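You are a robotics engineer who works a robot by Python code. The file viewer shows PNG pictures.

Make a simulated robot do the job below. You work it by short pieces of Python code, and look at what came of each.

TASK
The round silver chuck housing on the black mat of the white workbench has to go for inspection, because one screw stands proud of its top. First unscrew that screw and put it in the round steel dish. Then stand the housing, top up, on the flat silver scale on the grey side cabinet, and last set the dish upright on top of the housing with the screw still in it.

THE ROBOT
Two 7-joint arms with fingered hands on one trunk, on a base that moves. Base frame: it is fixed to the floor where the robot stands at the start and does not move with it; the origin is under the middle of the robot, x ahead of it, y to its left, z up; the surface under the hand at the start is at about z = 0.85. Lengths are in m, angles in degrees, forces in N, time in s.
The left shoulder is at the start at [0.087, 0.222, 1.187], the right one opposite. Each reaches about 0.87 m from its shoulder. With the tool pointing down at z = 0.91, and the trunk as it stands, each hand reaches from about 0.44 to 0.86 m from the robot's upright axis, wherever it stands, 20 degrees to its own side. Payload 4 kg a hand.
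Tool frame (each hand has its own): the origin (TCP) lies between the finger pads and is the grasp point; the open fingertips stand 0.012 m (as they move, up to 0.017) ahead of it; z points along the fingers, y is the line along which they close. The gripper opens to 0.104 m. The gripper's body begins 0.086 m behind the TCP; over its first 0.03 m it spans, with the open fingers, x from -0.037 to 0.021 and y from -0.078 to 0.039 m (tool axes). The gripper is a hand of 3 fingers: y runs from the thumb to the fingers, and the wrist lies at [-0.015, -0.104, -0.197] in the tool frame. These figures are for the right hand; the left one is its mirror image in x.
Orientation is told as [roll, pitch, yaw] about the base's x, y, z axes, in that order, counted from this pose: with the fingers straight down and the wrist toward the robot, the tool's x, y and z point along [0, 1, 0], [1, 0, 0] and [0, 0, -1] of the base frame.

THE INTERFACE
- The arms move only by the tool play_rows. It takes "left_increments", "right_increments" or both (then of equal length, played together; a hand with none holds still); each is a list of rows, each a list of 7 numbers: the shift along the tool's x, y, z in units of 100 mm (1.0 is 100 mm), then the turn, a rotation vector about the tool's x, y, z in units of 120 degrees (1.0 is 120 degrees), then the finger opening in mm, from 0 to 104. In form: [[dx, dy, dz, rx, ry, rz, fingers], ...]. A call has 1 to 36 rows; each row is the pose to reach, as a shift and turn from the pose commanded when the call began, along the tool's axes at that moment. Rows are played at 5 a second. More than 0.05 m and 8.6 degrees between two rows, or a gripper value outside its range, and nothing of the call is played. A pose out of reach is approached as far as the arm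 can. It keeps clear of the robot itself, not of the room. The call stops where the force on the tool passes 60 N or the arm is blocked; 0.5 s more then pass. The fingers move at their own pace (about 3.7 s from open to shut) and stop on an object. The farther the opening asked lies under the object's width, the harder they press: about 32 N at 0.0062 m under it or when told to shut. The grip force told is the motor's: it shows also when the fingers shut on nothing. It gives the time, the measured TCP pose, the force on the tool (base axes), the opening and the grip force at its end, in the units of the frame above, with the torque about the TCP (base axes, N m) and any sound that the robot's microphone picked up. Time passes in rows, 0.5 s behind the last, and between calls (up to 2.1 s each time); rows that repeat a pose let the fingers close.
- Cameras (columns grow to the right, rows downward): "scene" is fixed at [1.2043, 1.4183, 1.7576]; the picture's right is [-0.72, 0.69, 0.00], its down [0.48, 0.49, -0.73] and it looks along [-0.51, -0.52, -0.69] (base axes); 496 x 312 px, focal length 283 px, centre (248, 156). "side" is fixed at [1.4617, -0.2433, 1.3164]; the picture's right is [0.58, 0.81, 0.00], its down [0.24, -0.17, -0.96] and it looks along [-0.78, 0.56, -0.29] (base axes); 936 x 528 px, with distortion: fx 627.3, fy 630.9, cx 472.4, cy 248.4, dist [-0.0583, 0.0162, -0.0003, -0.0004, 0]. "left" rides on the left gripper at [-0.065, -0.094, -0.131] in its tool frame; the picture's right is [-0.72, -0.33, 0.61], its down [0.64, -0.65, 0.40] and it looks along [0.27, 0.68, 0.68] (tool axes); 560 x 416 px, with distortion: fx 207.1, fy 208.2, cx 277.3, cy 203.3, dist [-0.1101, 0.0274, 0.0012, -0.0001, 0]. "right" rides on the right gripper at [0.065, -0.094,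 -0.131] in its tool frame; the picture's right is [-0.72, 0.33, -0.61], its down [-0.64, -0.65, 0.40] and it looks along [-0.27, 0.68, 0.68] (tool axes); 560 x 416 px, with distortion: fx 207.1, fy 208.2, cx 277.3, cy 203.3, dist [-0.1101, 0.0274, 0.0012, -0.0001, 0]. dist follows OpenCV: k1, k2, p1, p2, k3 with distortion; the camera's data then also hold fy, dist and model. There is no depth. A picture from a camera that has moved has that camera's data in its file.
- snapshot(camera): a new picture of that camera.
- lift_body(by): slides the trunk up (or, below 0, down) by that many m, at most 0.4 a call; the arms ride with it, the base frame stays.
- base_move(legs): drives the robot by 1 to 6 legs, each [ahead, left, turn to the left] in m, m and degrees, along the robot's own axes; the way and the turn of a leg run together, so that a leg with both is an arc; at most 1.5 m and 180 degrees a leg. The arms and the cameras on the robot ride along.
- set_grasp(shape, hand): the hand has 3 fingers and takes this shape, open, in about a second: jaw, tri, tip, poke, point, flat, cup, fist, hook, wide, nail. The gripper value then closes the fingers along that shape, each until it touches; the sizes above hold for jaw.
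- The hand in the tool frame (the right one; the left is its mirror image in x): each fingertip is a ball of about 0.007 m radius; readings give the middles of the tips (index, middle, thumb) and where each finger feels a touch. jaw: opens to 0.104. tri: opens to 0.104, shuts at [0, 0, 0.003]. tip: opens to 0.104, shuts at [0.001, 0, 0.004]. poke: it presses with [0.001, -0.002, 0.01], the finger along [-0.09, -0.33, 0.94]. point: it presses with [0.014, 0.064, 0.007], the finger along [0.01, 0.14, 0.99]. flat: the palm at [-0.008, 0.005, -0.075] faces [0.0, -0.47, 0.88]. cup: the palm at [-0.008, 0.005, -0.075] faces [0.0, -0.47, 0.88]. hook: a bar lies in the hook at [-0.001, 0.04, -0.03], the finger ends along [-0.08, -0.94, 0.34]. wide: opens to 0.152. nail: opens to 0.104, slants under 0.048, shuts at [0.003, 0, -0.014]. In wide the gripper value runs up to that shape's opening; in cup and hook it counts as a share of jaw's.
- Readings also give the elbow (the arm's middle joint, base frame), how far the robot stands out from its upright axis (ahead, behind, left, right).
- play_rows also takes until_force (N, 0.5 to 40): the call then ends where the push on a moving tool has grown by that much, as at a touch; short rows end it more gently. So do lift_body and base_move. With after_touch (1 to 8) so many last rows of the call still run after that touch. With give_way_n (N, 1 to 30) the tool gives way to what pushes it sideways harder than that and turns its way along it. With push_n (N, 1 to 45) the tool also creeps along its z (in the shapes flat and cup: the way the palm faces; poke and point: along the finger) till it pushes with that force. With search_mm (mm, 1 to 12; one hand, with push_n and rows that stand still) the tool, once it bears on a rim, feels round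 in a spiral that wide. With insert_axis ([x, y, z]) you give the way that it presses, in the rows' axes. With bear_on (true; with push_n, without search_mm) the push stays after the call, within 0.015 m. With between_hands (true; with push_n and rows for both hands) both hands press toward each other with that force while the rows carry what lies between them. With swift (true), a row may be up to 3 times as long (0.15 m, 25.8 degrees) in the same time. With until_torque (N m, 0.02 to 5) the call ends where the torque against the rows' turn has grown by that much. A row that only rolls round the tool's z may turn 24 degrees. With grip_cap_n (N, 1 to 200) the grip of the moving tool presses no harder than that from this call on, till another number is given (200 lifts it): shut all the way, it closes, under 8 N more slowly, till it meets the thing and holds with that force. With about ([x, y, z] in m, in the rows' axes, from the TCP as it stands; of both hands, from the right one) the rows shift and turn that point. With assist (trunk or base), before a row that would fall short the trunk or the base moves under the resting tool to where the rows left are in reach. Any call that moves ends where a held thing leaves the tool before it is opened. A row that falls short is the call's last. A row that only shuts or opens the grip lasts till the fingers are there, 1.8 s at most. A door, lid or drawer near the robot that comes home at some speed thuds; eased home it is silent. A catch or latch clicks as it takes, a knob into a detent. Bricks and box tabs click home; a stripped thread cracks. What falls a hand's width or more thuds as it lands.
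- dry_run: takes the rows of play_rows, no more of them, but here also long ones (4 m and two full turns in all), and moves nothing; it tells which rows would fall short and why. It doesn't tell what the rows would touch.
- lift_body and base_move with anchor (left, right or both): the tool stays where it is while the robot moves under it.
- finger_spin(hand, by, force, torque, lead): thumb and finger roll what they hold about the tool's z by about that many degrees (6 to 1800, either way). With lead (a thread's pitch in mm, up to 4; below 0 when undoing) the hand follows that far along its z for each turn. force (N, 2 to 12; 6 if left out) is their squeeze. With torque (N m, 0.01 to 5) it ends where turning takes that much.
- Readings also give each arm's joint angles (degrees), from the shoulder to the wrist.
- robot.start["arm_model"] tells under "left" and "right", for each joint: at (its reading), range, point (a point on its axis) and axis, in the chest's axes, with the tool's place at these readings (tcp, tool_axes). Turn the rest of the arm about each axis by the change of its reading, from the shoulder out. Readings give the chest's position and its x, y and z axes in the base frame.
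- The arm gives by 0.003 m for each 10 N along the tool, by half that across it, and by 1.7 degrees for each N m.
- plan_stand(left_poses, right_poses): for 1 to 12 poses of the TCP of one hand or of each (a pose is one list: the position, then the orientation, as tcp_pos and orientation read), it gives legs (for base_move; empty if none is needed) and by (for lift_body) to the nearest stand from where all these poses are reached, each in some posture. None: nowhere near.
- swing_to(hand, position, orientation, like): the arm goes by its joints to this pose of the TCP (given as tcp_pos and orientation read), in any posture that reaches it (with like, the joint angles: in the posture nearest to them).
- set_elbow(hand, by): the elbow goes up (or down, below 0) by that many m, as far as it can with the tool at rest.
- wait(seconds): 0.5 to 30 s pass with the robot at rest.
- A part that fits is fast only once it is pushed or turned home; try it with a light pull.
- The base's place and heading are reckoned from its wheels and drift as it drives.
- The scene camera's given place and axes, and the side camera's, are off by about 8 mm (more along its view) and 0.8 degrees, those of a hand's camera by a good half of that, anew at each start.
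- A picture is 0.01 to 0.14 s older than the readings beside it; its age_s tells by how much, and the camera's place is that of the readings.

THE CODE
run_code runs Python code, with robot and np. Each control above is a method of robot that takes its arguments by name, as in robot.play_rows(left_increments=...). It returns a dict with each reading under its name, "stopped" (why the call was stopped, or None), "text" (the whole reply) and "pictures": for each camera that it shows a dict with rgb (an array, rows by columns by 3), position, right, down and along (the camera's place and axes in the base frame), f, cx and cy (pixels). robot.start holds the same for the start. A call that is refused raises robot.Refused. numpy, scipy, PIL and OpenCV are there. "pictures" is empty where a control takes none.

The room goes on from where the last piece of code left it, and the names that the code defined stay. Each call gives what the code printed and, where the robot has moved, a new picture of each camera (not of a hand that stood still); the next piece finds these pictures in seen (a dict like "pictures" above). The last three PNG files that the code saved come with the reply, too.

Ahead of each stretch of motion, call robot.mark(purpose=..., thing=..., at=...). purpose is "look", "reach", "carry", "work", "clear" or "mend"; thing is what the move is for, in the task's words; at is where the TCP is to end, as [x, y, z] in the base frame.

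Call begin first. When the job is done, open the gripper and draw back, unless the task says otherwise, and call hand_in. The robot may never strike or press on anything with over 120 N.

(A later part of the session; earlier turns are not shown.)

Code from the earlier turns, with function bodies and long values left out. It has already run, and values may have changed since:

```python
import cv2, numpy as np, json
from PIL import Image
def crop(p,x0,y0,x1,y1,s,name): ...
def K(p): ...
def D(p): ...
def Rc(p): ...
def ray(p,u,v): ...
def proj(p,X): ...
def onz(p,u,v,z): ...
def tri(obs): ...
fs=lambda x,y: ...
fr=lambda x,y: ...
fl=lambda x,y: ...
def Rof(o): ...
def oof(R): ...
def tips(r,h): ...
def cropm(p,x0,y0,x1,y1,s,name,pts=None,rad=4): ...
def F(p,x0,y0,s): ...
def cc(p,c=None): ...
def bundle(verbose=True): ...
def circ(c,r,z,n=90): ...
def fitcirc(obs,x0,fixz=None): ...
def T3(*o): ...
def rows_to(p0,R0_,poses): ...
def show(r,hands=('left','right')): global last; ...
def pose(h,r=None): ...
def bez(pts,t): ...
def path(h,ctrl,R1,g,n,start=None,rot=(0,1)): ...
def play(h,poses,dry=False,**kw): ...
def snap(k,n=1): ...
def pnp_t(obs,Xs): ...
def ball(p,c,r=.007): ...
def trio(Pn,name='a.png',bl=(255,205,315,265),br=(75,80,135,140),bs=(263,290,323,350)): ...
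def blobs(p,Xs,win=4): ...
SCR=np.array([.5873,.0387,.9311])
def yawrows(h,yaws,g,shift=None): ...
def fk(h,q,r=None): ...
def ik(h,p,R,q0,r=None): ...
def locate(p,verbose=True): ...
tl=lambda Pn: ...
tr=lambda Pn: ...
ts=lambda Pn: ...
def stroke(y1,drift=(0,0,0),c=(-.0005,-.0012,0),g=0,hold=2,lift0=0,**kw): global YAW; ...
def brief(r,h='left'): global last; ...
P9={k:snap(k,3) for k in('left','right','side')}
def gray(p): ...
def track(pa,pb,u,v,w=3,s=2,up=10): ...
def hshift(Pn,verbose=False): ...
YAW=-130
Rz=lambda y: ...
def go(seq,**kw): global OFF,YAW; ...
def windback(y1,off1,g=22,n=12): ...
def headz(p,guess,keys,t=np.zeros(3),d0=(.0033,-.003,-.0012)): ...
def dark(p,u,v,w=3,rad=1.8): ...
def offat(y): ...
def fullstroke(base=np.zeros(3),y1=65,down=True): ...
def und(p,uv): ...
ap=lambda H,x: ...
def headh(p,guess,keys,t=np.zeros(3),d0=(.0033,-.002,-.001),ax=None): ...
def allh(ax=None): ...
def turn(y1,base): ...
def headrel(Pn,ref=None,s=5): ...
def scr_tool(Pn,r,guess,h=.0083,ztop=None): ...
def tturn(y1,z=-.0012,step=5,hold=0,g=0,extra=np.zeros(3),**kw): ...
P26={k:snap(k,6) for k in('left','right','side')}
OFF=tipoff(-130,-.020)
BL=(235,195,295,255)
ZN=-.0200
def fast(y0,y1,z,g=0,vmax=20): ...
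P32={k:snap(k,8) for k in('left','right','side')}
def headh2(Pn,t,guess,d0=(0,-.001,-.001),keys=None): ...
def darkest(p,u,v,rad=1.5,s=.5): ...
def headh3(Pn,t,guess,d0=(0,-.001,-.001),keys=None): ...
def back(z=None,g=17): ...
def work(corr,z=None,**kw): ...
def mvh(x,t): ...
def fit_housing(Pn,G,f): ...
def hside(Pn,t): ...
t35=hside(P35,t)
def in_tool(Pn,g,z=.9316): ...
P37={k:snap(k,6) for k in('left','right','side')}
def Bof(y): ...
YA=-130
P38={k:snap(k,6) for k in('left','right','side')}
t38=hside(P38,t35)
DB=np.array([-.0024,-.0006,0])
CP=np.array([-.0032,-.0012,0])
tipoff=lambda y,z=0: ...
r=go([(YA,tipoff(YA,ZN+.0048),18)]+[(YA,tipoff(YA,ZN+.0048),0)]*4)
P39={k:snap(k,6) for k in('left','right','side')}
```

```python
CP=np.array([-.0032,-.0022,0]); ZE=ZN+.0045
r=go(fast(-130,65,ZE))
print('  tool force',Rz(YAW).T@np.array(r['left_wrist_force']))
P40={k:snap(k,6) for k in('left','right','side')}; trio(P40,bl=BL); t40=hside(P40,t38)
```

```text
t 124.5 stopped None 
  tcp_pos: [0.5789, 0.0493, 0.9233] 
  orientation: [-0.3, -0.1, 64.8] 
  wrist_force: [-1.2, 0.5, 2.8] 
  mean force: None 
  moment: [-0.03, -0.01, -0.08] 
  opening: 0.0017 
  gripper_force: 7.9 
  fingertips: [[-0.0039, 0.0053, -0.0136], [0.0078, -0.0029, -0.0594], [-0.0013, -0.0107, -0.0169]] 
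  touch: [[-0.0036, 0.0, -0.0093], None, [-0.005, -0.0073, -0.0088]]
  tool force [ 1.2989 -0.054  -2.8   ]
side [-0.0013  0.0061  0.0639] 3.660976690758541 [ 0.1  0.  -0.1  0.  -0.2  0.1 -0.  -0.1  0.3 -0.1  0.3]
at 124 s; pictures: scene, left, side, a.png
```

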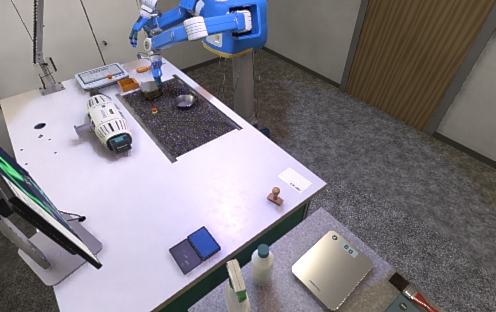

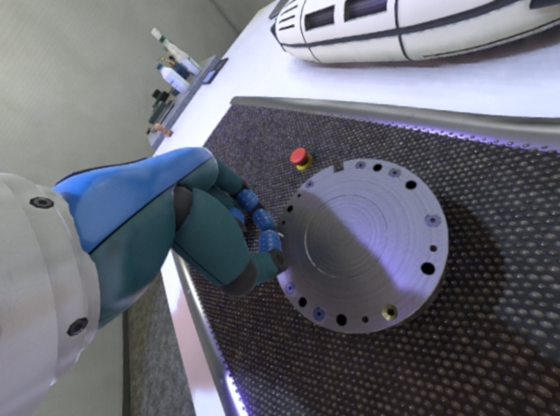

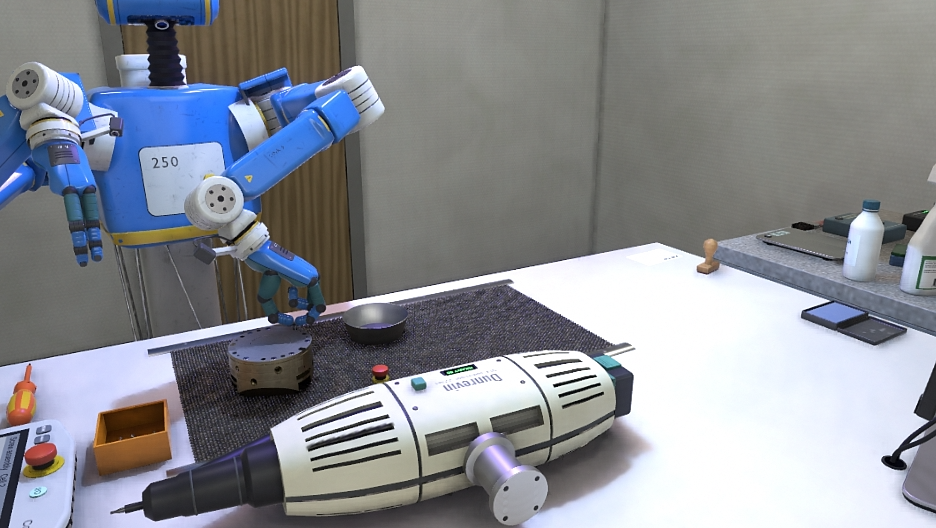

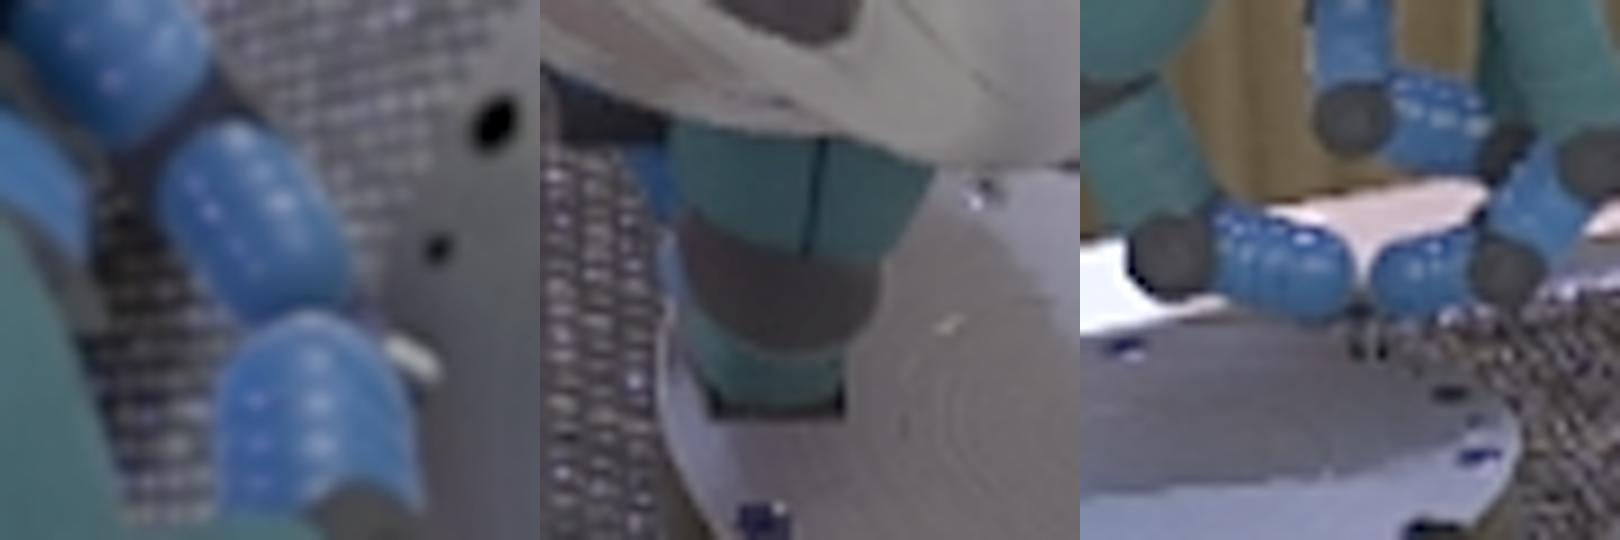

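```python
r=go([(65,tipoff(65,ZE+.0005),18),(65,tipoff(65,ZE+.001),18)])
P41={k:snap(k,8) for k in('left','right','side')}; trio(P41,bl=BL); t41=hside(P41,t40)
g=proj(cc(P41['left']),mvh(SCR,t41)+[0,.002,.0005])[0]; g=darkest(P41['left'],*g,3); print(g)
headh3(P41,t41,g); in_tool(P41,g)
```

```text
t 126.0 stopped None 
  tcp_pos: [0.5785, 0.0478, 0.9217] 
  orientation: [0.0, 0.0, 64.8] 
  wrist_force: [0.2, -0.6, 0.8] 
  mean force: None 
  moment: [-0.01, -0.03, 0.0] 
  opening: 0.0178 
  gripper_force: 0.1 
  fingertips: [[-0.0022, 0.0163, -0.013], [0.0083, -0.0035, -0.0477], [-0.0021, -0.0173, -0.0151]] 
  touch: None
side [-0.0013  0.0061  0.066 ] 3.7828727603780843 [ 0.1 -0.  -0.   0.  -0.2  0.1 -0.1 -0.1  0.3 -0.1  0.2]
[271.275 231.675]
proud 8.68 mm res [-0.06  0.12] fit [-0.   -0.22 -0.06  0.01] [271.275 231.675]
[271.275 231.675] screw in tool [-0.0031 -0.0006 -0.0099] B0 [-0.0067  0.0039 -0.0145]
at 126 s; pictures: scene, left, side, a.png
```

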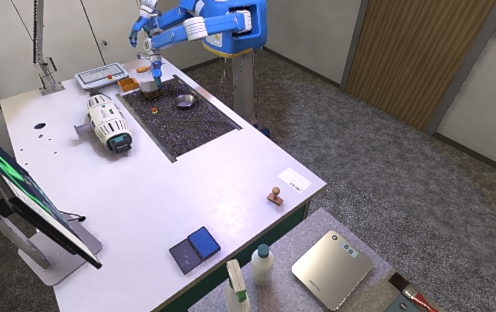

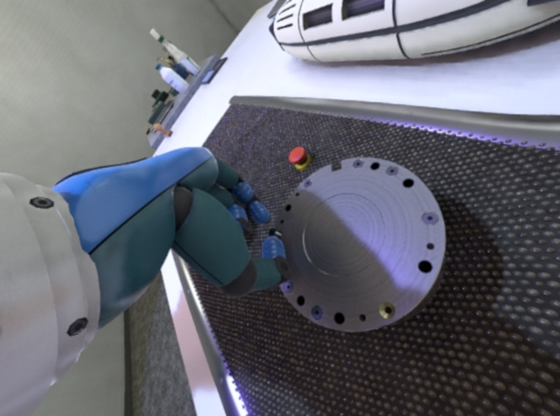

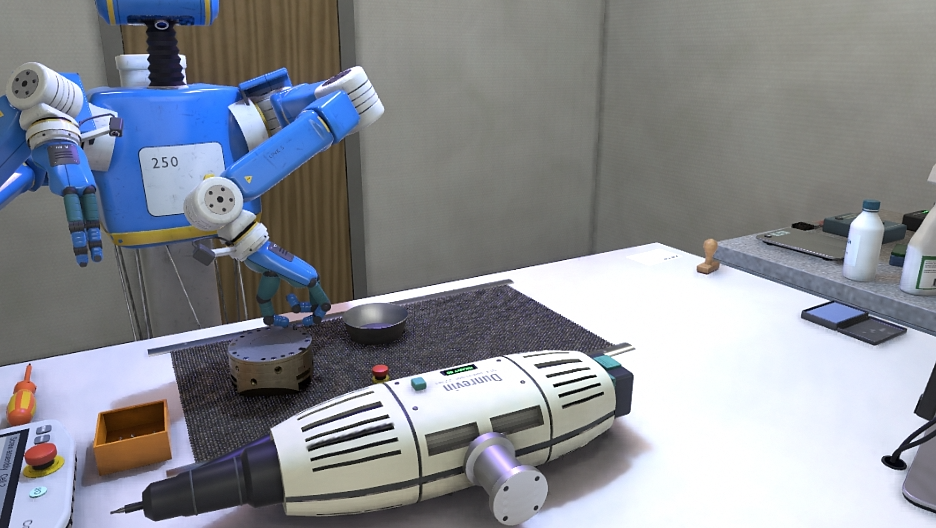

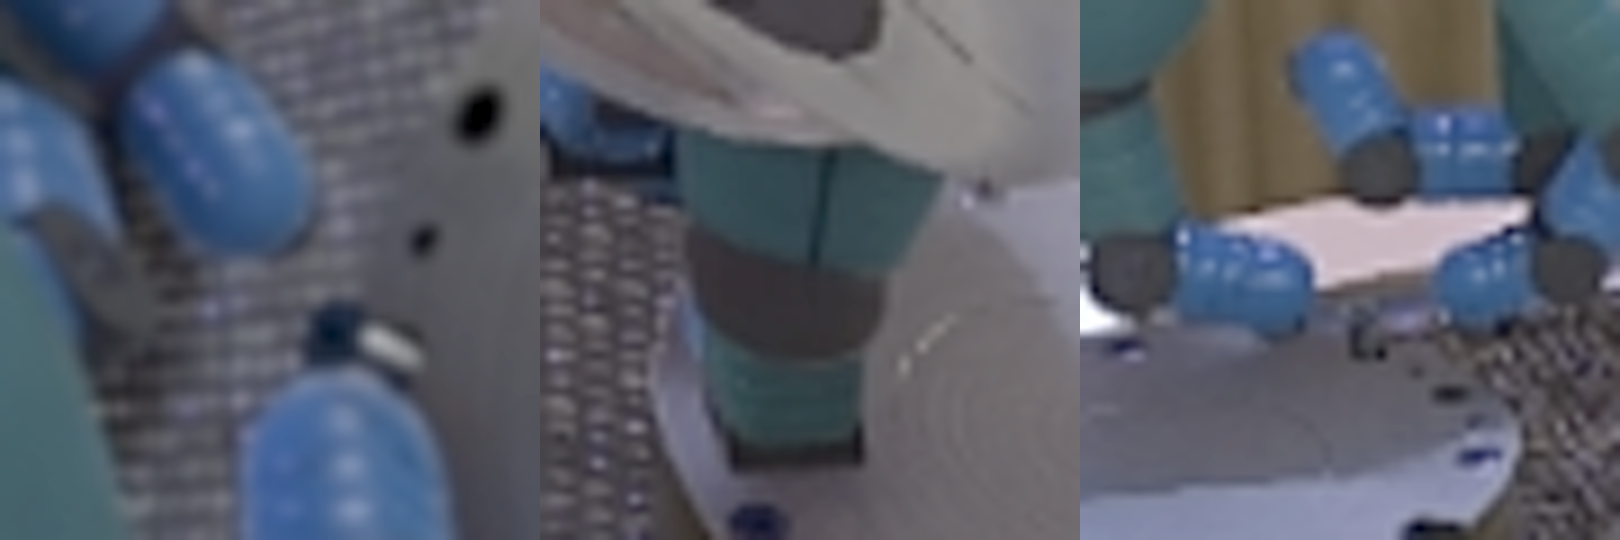

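```python
def Bof(y): return np.array([np.interp(y,[-130,-50,80],[-.0049,-.0039,-.0046]),np.interp(y,[-130,-50,80],[.0030,.0018,.0036]),0])
r=go(fast(65,-130,ZE+.0005,17,22))
P42={k:snap(k,6) for k in('left','side')}; in_tool(P42,(270,231.5))
r=go([(YA,tipoff(YA,ZE),0)]*3+fast(-130,65,ZE),grip_cap_n=13)
print('  tool force',Rz(YAW).T@np.array(r['left_wrist_force']))
P43={k:snap(k,6) for k in('left','right','side')}; trio(P43,bl=BL); t43=hside(P43,t41)
```

```text
t 129.3 stopped None 
  tcp_pos: [0.5839, 0.042, 0.9219] 
  orientation: [-0.2, -0.1, -129.9] 
  wrist_force: [0.1, -0.8, 1.0] 
  mean force: None 
  moment: [0.02, -0.01, -0.03] 
  opening: 0.0174 
  gripper_force: 0.0 
  fingertips: [[-0.0017, 0.0162, -0.0119], [0.0083, -0.0035, -0.0477], [-0.0021, -0.0173, -0.0151]] 
  touch: None
[270.775 233.025] screw in tool [-0.004  -0.0005 -0.0097] B0 [-0.009   0.0016 -0.015 ]
t 134.0 stopped None 
  tcp_pos: [0.5777, 0.0518, 0.921] 
  orientation: [-0.4, -0.2, 65.2] 
  wrist_force: [-4.4, 4.2, 1.7] 
  mean force: None 
  moment: [-0.03, -0.04, 0.0] 
  opening: 0.0003 
  gripper_force: 13.2 
  fingertips: [[-0.0032, 0.0033, -0.0153], [0.0089, -0.0025, -0.0588], [-0.0017, -0.0096, -0.0158]] 
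  touch: [[-0.0073, -0.0005, -0.0096], None, [-0.0064, -0.0063, -0.0097]]
  tool force [ 5.7628  1.947  -1.7   ]
side [-0.0012  0.006   0.0668] 3.8254597186647943 [-0.   0.   0.1 -0.1 -0.1  0.1 -0.1 -0.   0.3  0.   0.1]
at 134 s; pictures: scene, left, side, a.png
```

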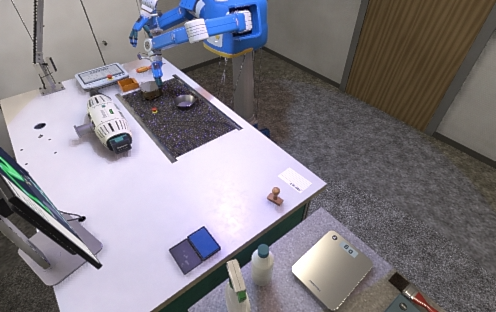

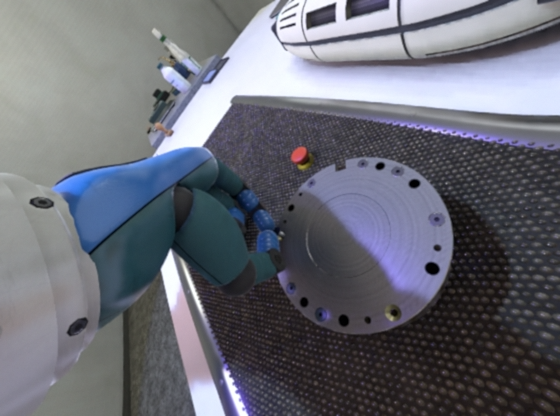

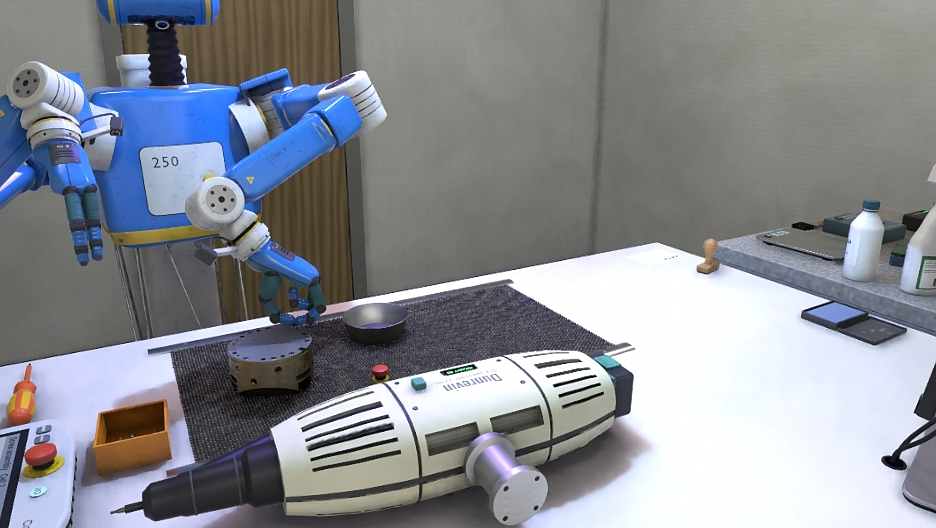

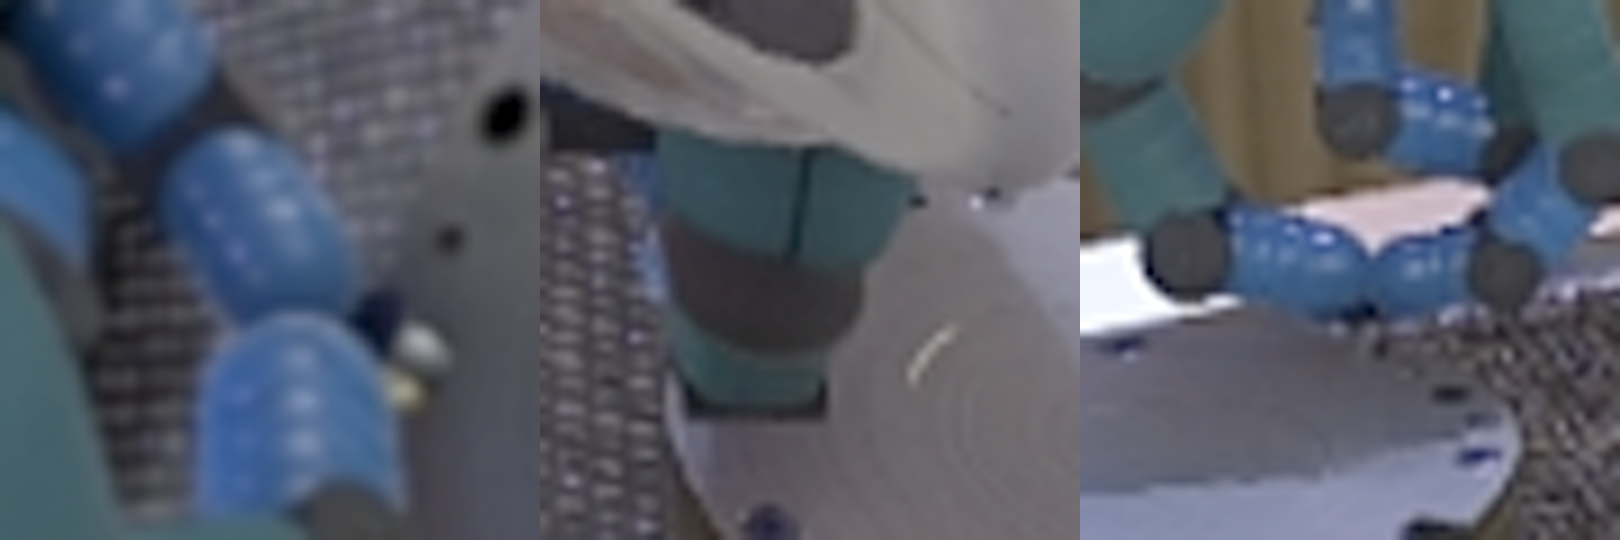

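```python
r=go([(65,tipoff(65,ZE+.0005),18),(65,tipoff(65,ZE+.001),18)])
def measure(tprev):
    Pn={k:snap(k,8) for k in('left','right','side')}; trio(Pn,bl=BL); t=hside(Pn,tprev); t=hside(Pn,t)
    g=proj(cc(Pn['left']),mvh(SCR,t)+[0,.002,.0005])[0]; g=darkest(Pn['left'],*g,2.5)
    headh3(Pn,t,g); in_tool(Pn,g); return Pn,t
P44,t44=measure(t43)
Image.fromarray(np.hstack([(255*(cropm(Pn['left'],260,213,290,243,16,None)/255.)**.55).astype(np.uint8) for Pn in (P32,P41,P44)])).save('b.png')
```

```text
t 135.9 stopped None 
  tcp_pos: [0.5806, 0.0487, 0.923] 
  orientation: [0.1, -0.1, 65.1] 
  wrist_force: [0.2, 0.5, 0.0] 
  mean force: None 
  moment: [0.02, 0.01, 0.0] 
  opening: 0.0186 
  gripper_force: 0.0 
  fingertips: [[-0.0012, 0.0165, -0.0131], [0.0092, -0.0042, -0.0476], [-0.002, -0.0186, -0.0148]] 
  touch: None
side [-0.0013  0.006   0.0675] 3.8646781628503573 [ 0.  -0.1 -0.1  0.   0.   0.  -0.1 -0.   0.1  0.   0.1]
side [-0.0013  0.006   0.068 ] 3.8934560832876084 [ 0.  -0.1 -0.   0.   0.   0.  -0.1 -0.   0.1  0.   0.1]
proud 8.67 mm res [-0.01  0.03] fit [ 0.   -0.09 -0.06  0.01] [271.525 233.225]
[271.525 233.225] screw in tool [-0.0023 -0.0037 -0.0086] B0 [-0.0084  0.0018 -0.0145]
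at 136 s; pictures: scene, left, side, a.png, b.png
```

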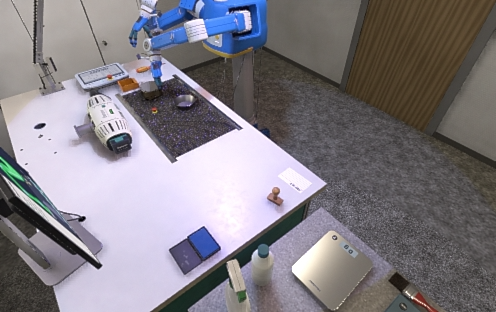

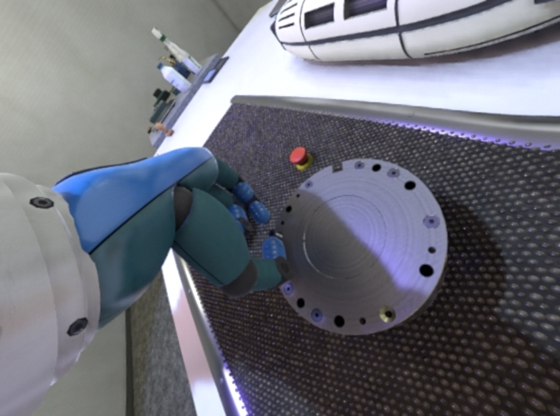

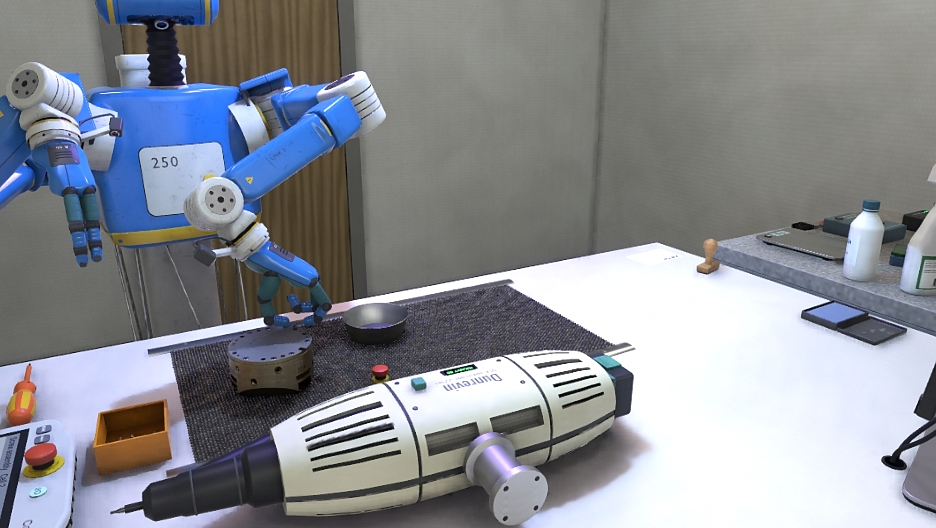

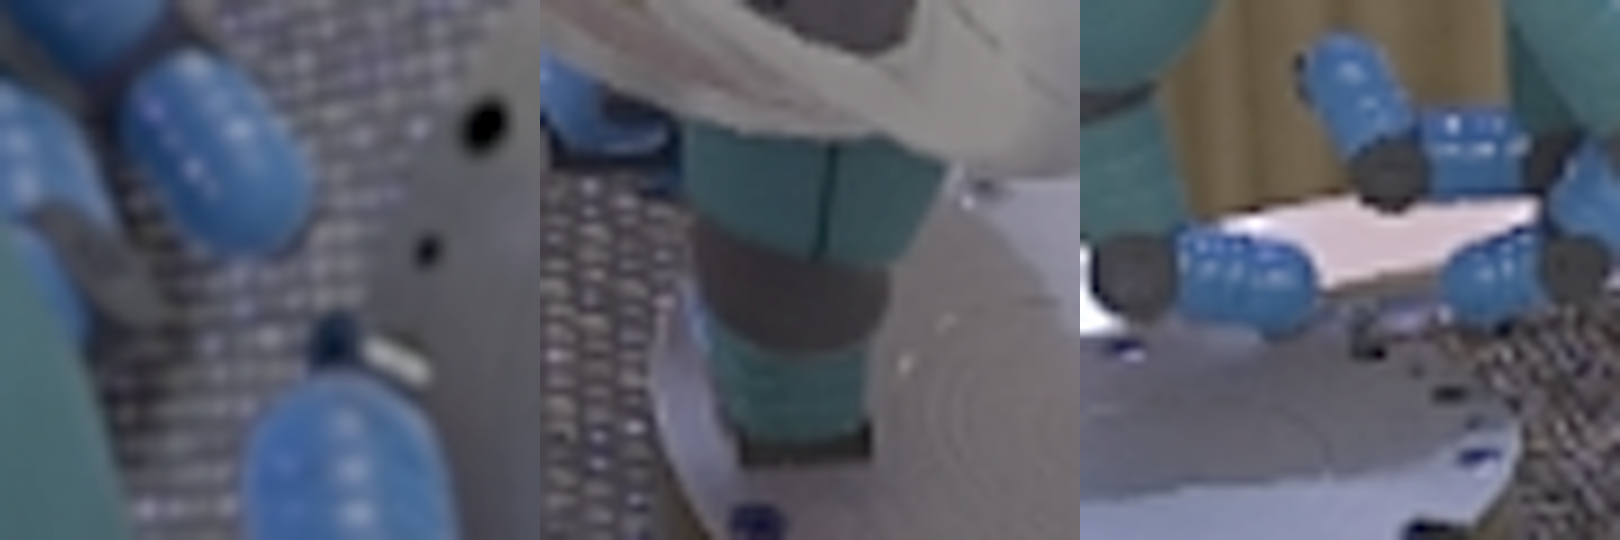

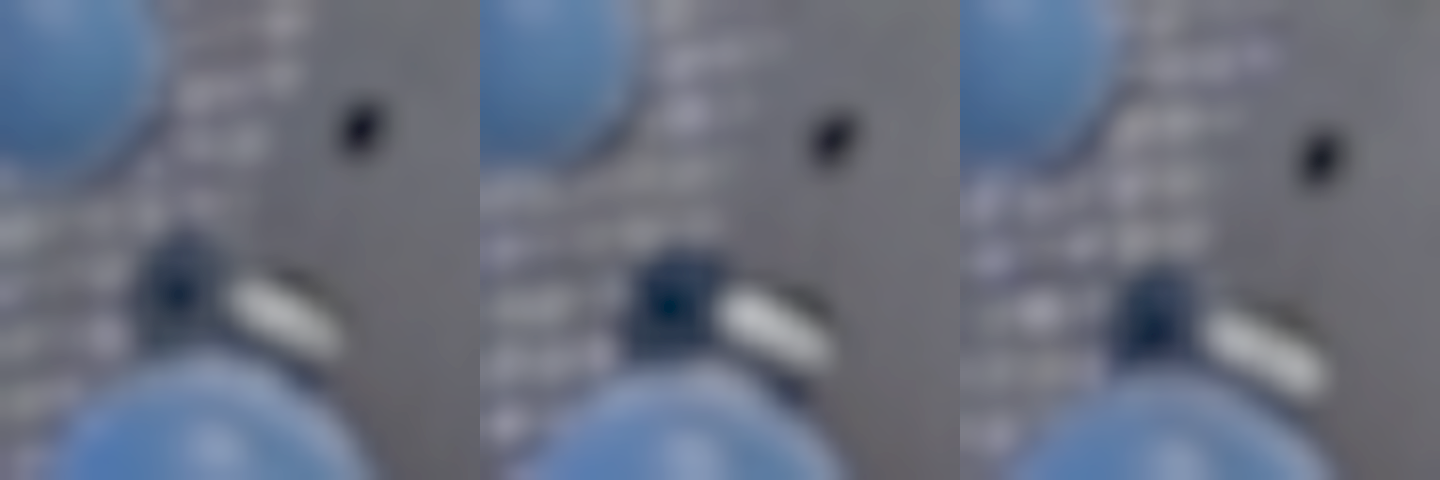

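```python
CP=np.array([-.0026,-.0026,0])
r=go(fast(65,-130,ZE+.0005,17,22))
P45={k:snap(k,8) for k in('left','side')}; in_tool(P45,(270,232.5))
r=go([(YA,tipoff(YA,ZE),0)]*3+fast(-130,65,ZE),grip_cap_n=9)
print('  tool force',Rz(YAW).T@np.array(r['left_wrist_force']))
P46={k:snap(k,6) for k in('left','right','side')}; trio(P46,bl=BL); t46=hside(P46,t44)
Image.fromarray(np.vstack([np.hstack([(255*(cropm(Pn[k],*b,14,None)/255.)**.7).astype(np.uint8) for Pn in (P26,P38,P42,P45)]) for k,b in(('left',(258,219,286,243)),('side',(281,314,309,338)))])).save('b.png')
```

```text
t 139.2 stopped None 
  tcp_pos: [0.5811, 0.0411, 0.9213] 
  orientation: [0.1, -0.2, -130.0] 
  wrist_force: [0.2, 0.2, -0.2] 
  mean force: None 
  moment: [0.01, 0.01, -0.04] 
  opening: 0.0175 
  gripper_force: 0.0 
  fingertips: [[-0.0026, 0.0159, -0.0132], [0.0092, -0.0042, -0.0476], [-0.0021, -0.0165, -0.015]] 
  touch: None
[270.325 233.275] screw in tool [-0.0027 -0.0027 -0.0103] B0 [-0.0073  0.0025 -0.015 ]
t 140.6 stopped stopped in row 3 (left hand): the held thing left the tool; the commanded pose is now the measured one 
  tcp_pos: [0.5809, 0.0412, 0.9217] 
  orientation: [0.1, -0.1, -129.9] 
  wrist_force: [0.6, -0.2, 0.9] 
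  mean force: None 
  moment: [0.03, 0.01, 0.01] 
  opening: 0.0032 
  gripper_force: 7.0 
  fingertips: [[-0.0044, 0.0065, -0.0148], [0.0084, -0.0038, -0.0518], [-0.0027, -0.0108, -0.0156]] 
  touch: [[-0.002, -0.0001, -0.01], None, [-0.0018, -0.0062, -0.0099]]
  tool force [-0.6283  0.0723 -0.9   ]
side [-0.0012  0.0059  0.0678] 3.8843817043367714 [-0.1  0.   0.1 -0.1  0.   0.1 -0.1  0.   0.1 -0.  -0. ]
at 141 s; pictures: scene, left, side, a.png, b.png
```

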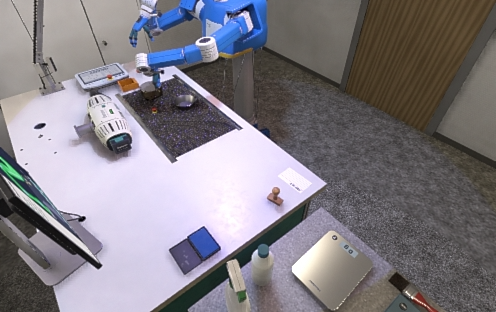

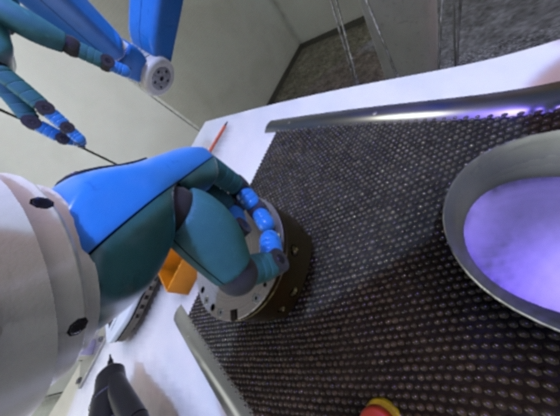

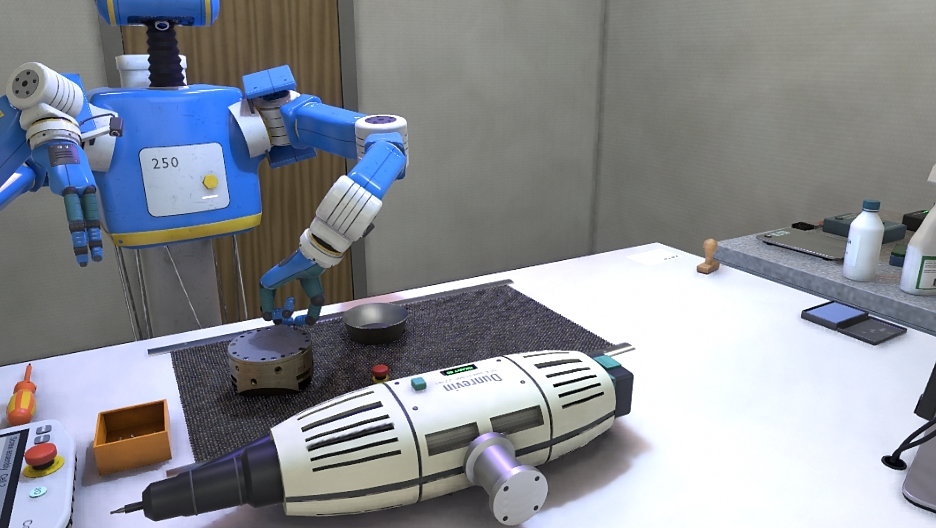

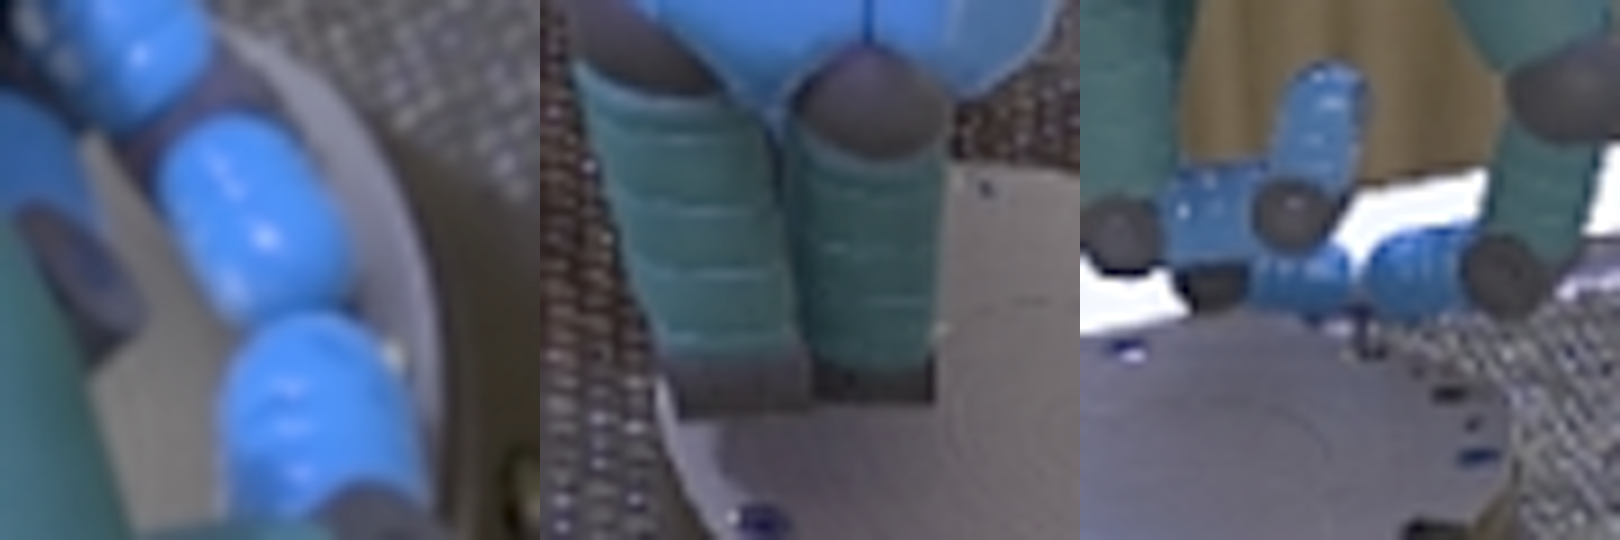

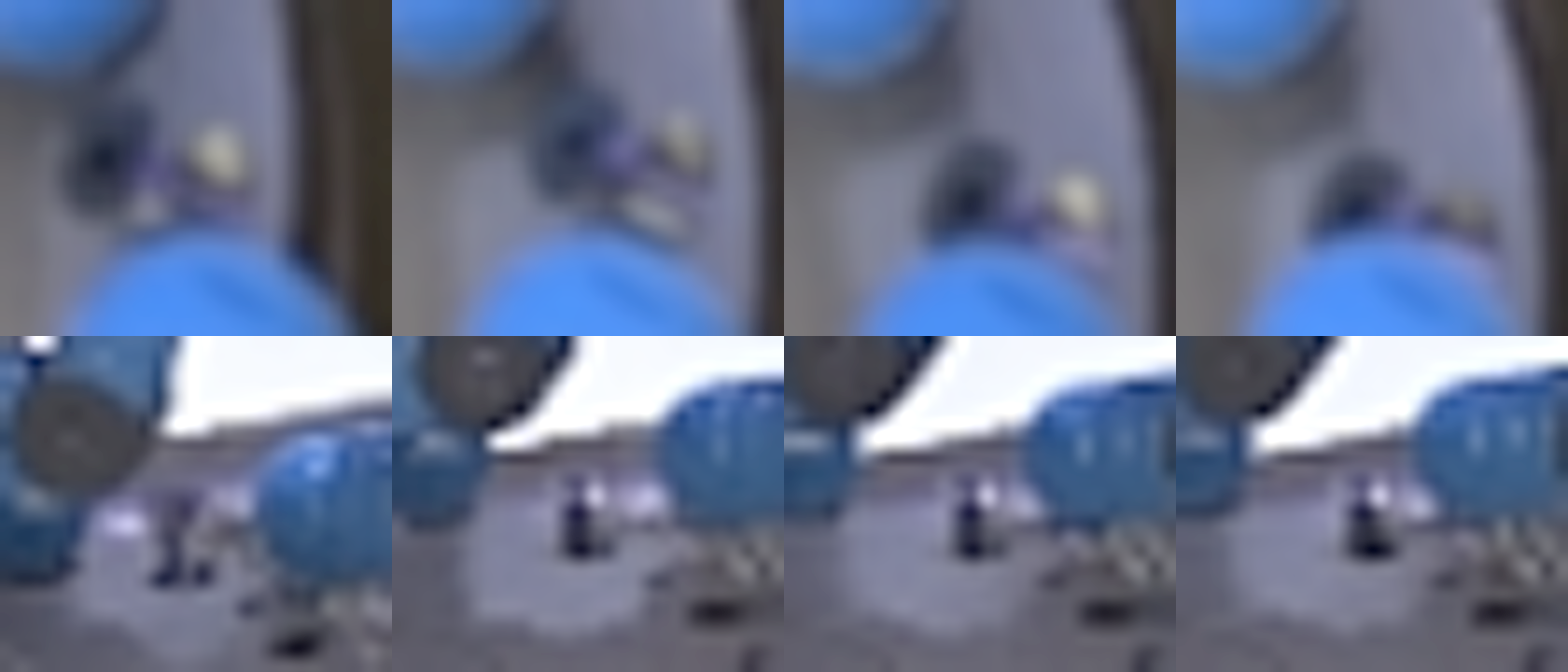

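```python
YAW=-130; OFF=tipoff(-130,ZE)
def resync(r):
    global YAW,OFF
    if r['stopped']:
        z=OFF[2]; YAW=r['left_orientation'][2]; OFF=tipoff(YAW,z)
r=go([(y,tipoff(y,ZE),0) for y in(-126,-116,-104,-92,-80,-72)],until_torque=.035); resync(r)
print('  tool force',Rz(YAW).T@np.array(r['left_wrist_force'])); print(r['text'])
```

```text
t 142.4 stopped None 
  tcp_pos: [0.5866, 0.042, 0.9228] 
  orientation: [0.2, 0.1, -71.9] 
  wrist_force: [1.5, 0.4, 0.9] 
  mean force: None 
  moment: [0.03, 0.02, -0.03] 
  opening: 0.001 
  gripper_force: 3.8 
  fingertips: [[-0.0054, 0.0044, -0.0141], [0.0076, -0.0024, -0.0592], [-0.0027, -0.0109, -0.0152]] 
  touch: [[-0.0026, 0.0003, -0.0084], None, [-0.0031, -0.0076, -0.0087]]
  tool force [ 1.5502  0.0831 -0.9   ]
time_s: 142.4
left_tcp_pos: [0.5866, 0.042, 0.9228]
left_orientation: [0.2, 0.1, -71.9]
left_wrist_force: [1.5, 0.4, 0.9]
left_moment: [0.03, 0.02, -0.03]
left_opening: 0.001
left_gripper_force: 3.8
left_shape: nail
left_fingertips: [[-0.0054, 0.0044, -0.0141], [0.0076, -0.0024, -0.0592], [-0.0027, -0.0109, -0.0152]]
left_touch: [[-0.0026, 0.0003, -0.0084], -, [-0.0031, -0.0076, -0.0087]]
left_joint angles: [83.4, 52.5, -89.6, 92.5, 110.0, -37.5, -26.0]
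left_elbow: [0.3653, 0.3806, 1.214]
right_tcp_pos: [0.493, -0.2042, 1.0787]
right_orientation: [0.1, 0.2, -0.1]
right_wrist_force: [-0.3, -0.1, -0.2]
right_moment: [-0.01, -0.02, -0.01]
right_opening: 0.1035
right_gripper_force: 0.0
right_shape: jaw
right_fingertips: [[0.0066, 0.0577, 0.0028], [-0.0111, 0.0586, 0.0043], [-0.0003, -0.0592, 0.0022]]
right_joint angles: [42.1, 49.0, -10.4, 131.9, 51.6, -114.8, 50.3]
right_elbow: [0.2897, -0.4332, 1.0611]
left joints allow a turn about the tool's z of: [140.0, -10.0]
trunk travel left (down, up): [-0.597, 0.343]
robot x, y, heading: [-0.0006, -0.001, 0.2]
stands out: [0.632, 0.304, 0.459, 0.512]
chest position: [0.0035, -0.0009, 1.1813]
chest axes: [[1.0, 0.0001, -0.0028], [-0.0001, 1.0, 0.0005], [0.0028, -0.0005, 1.0]]
at 142 s; pictures: scene, left, side
```

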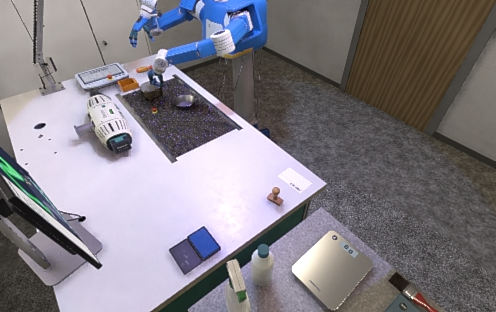

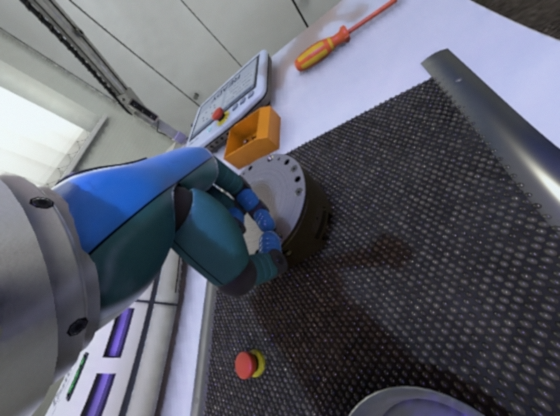

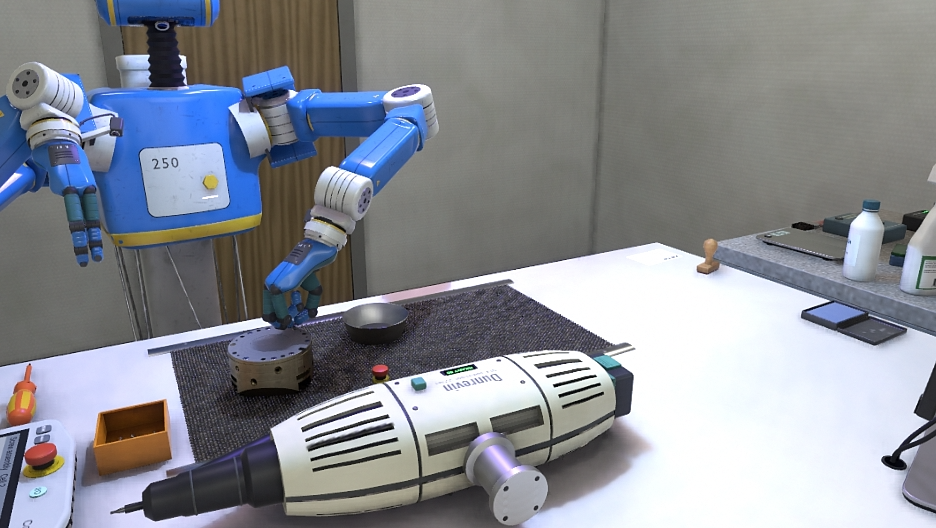

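```python
ZE=ZE-.0008
r=go([(y,tipoff(y,ZE),0) for y in(-76,-86,-98,-110,-122,-130)],until_torque=.02); resync(r)
print('  tool force',Rz(YAW).T@np.array(r['left_wrist_force']))
P47={k:snap(k,6) for k in('left','right','side')}; trio(P47,bl=BL)
cropm(P9['left'],300,0,430,85,9,'b.png')
```

```text
t 144.0 stopped None 
  tcp_pos: [0.5807, 0.0409, 0.922] 
  orientation: [0.2, -0.7, -129.8] 
  wrist_force: [2.5, -0.1, 3.2] 
  mean force: None 
  moment: [0.03, 0.05, 0.0] 
  opening: 0.0021 
  gripper_force: 8.8 
  fingertips: [[-0.0054, 0.0044, -0.0141], [0.008, -0.0032, -0.0568], [-0.003, -0.0106, -0.0161]] 
  touch: [[-0.0044, 0.0, -0.0087], None, [-0.0033, -0.0057, -0.0089]]
  tool force [ 1.9794 -1.5304 -3.2   ]
at 144 s; pictures: scene, left, side, a.png, b.png
```

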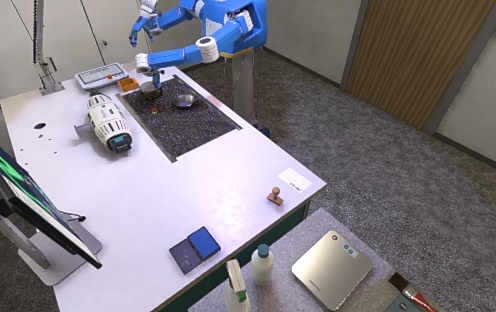

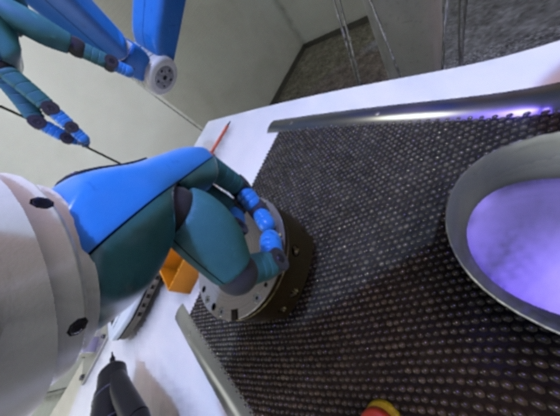

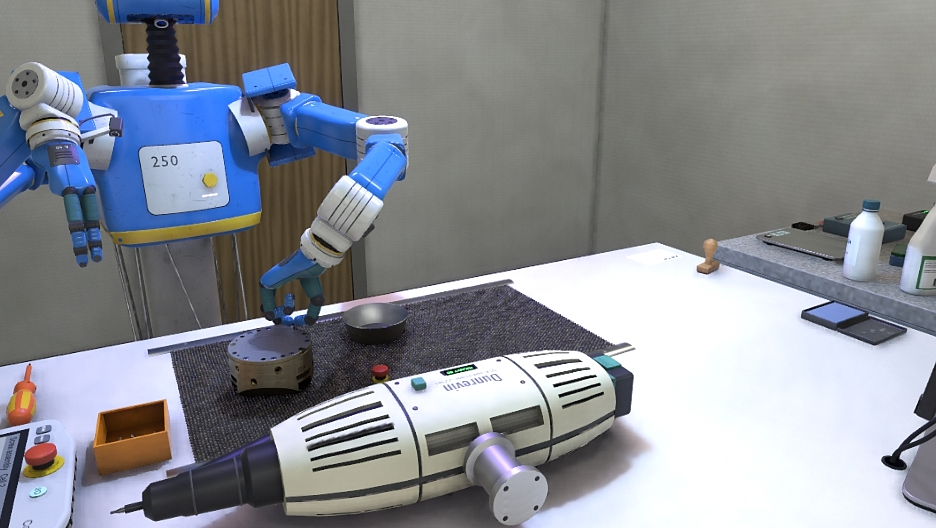

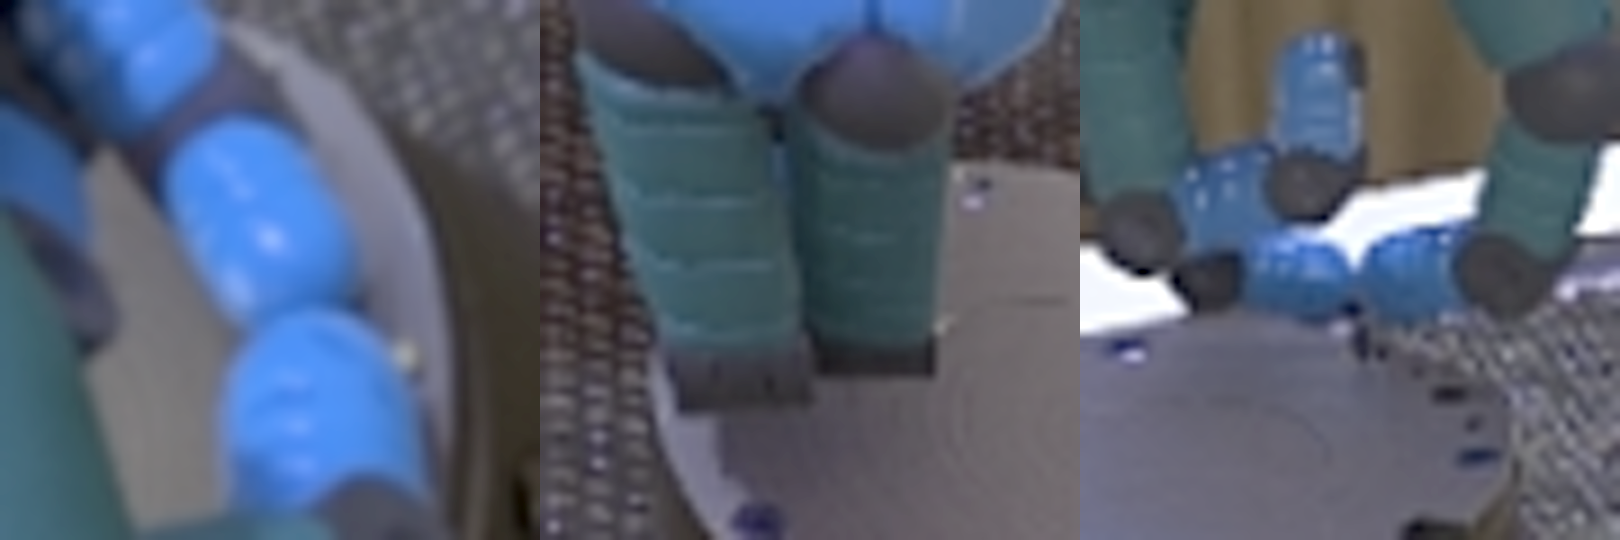

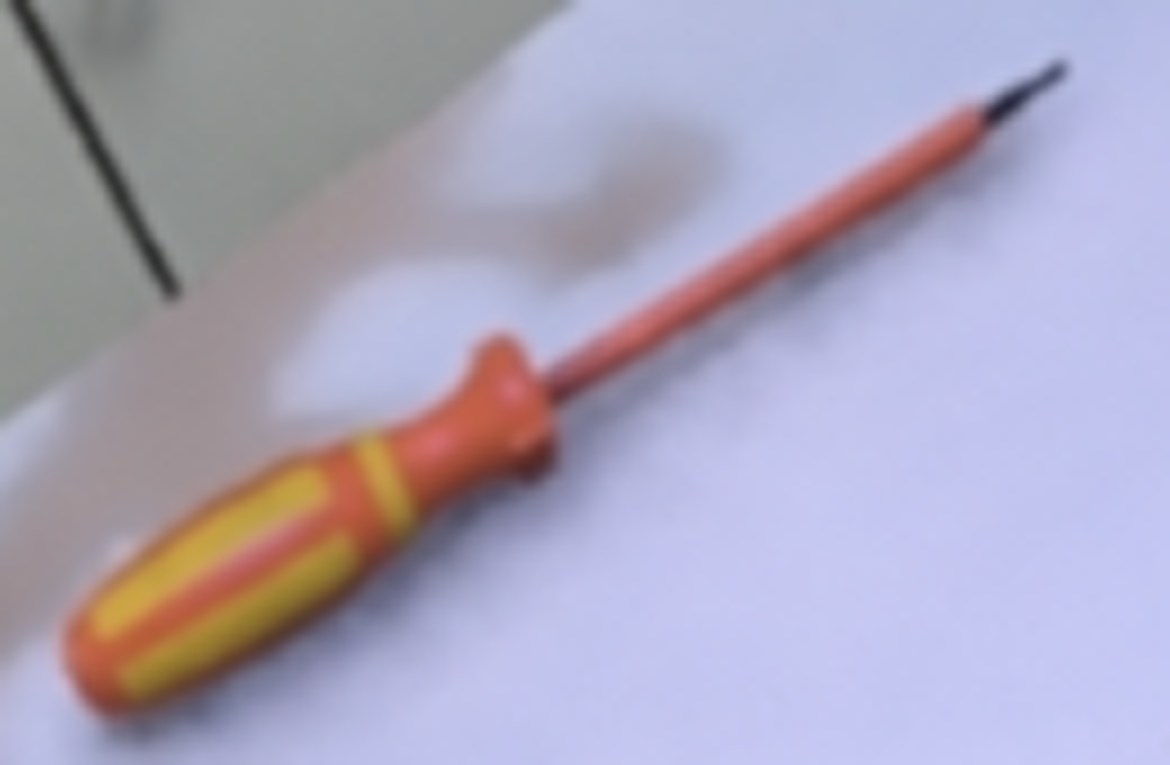

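```python
Image.fromarray(np.vstack([np.hstack([(255*(cropm(Pn['side'],283,314,305,336,18,None)/255.)**.6).astype(np.uint8) for Pn in row]) for row in((P39,P45,P46,P47),(P40,P41,P43,P44))])).save('a.png')
```

```text
at 144 s; pictures: a.png
```

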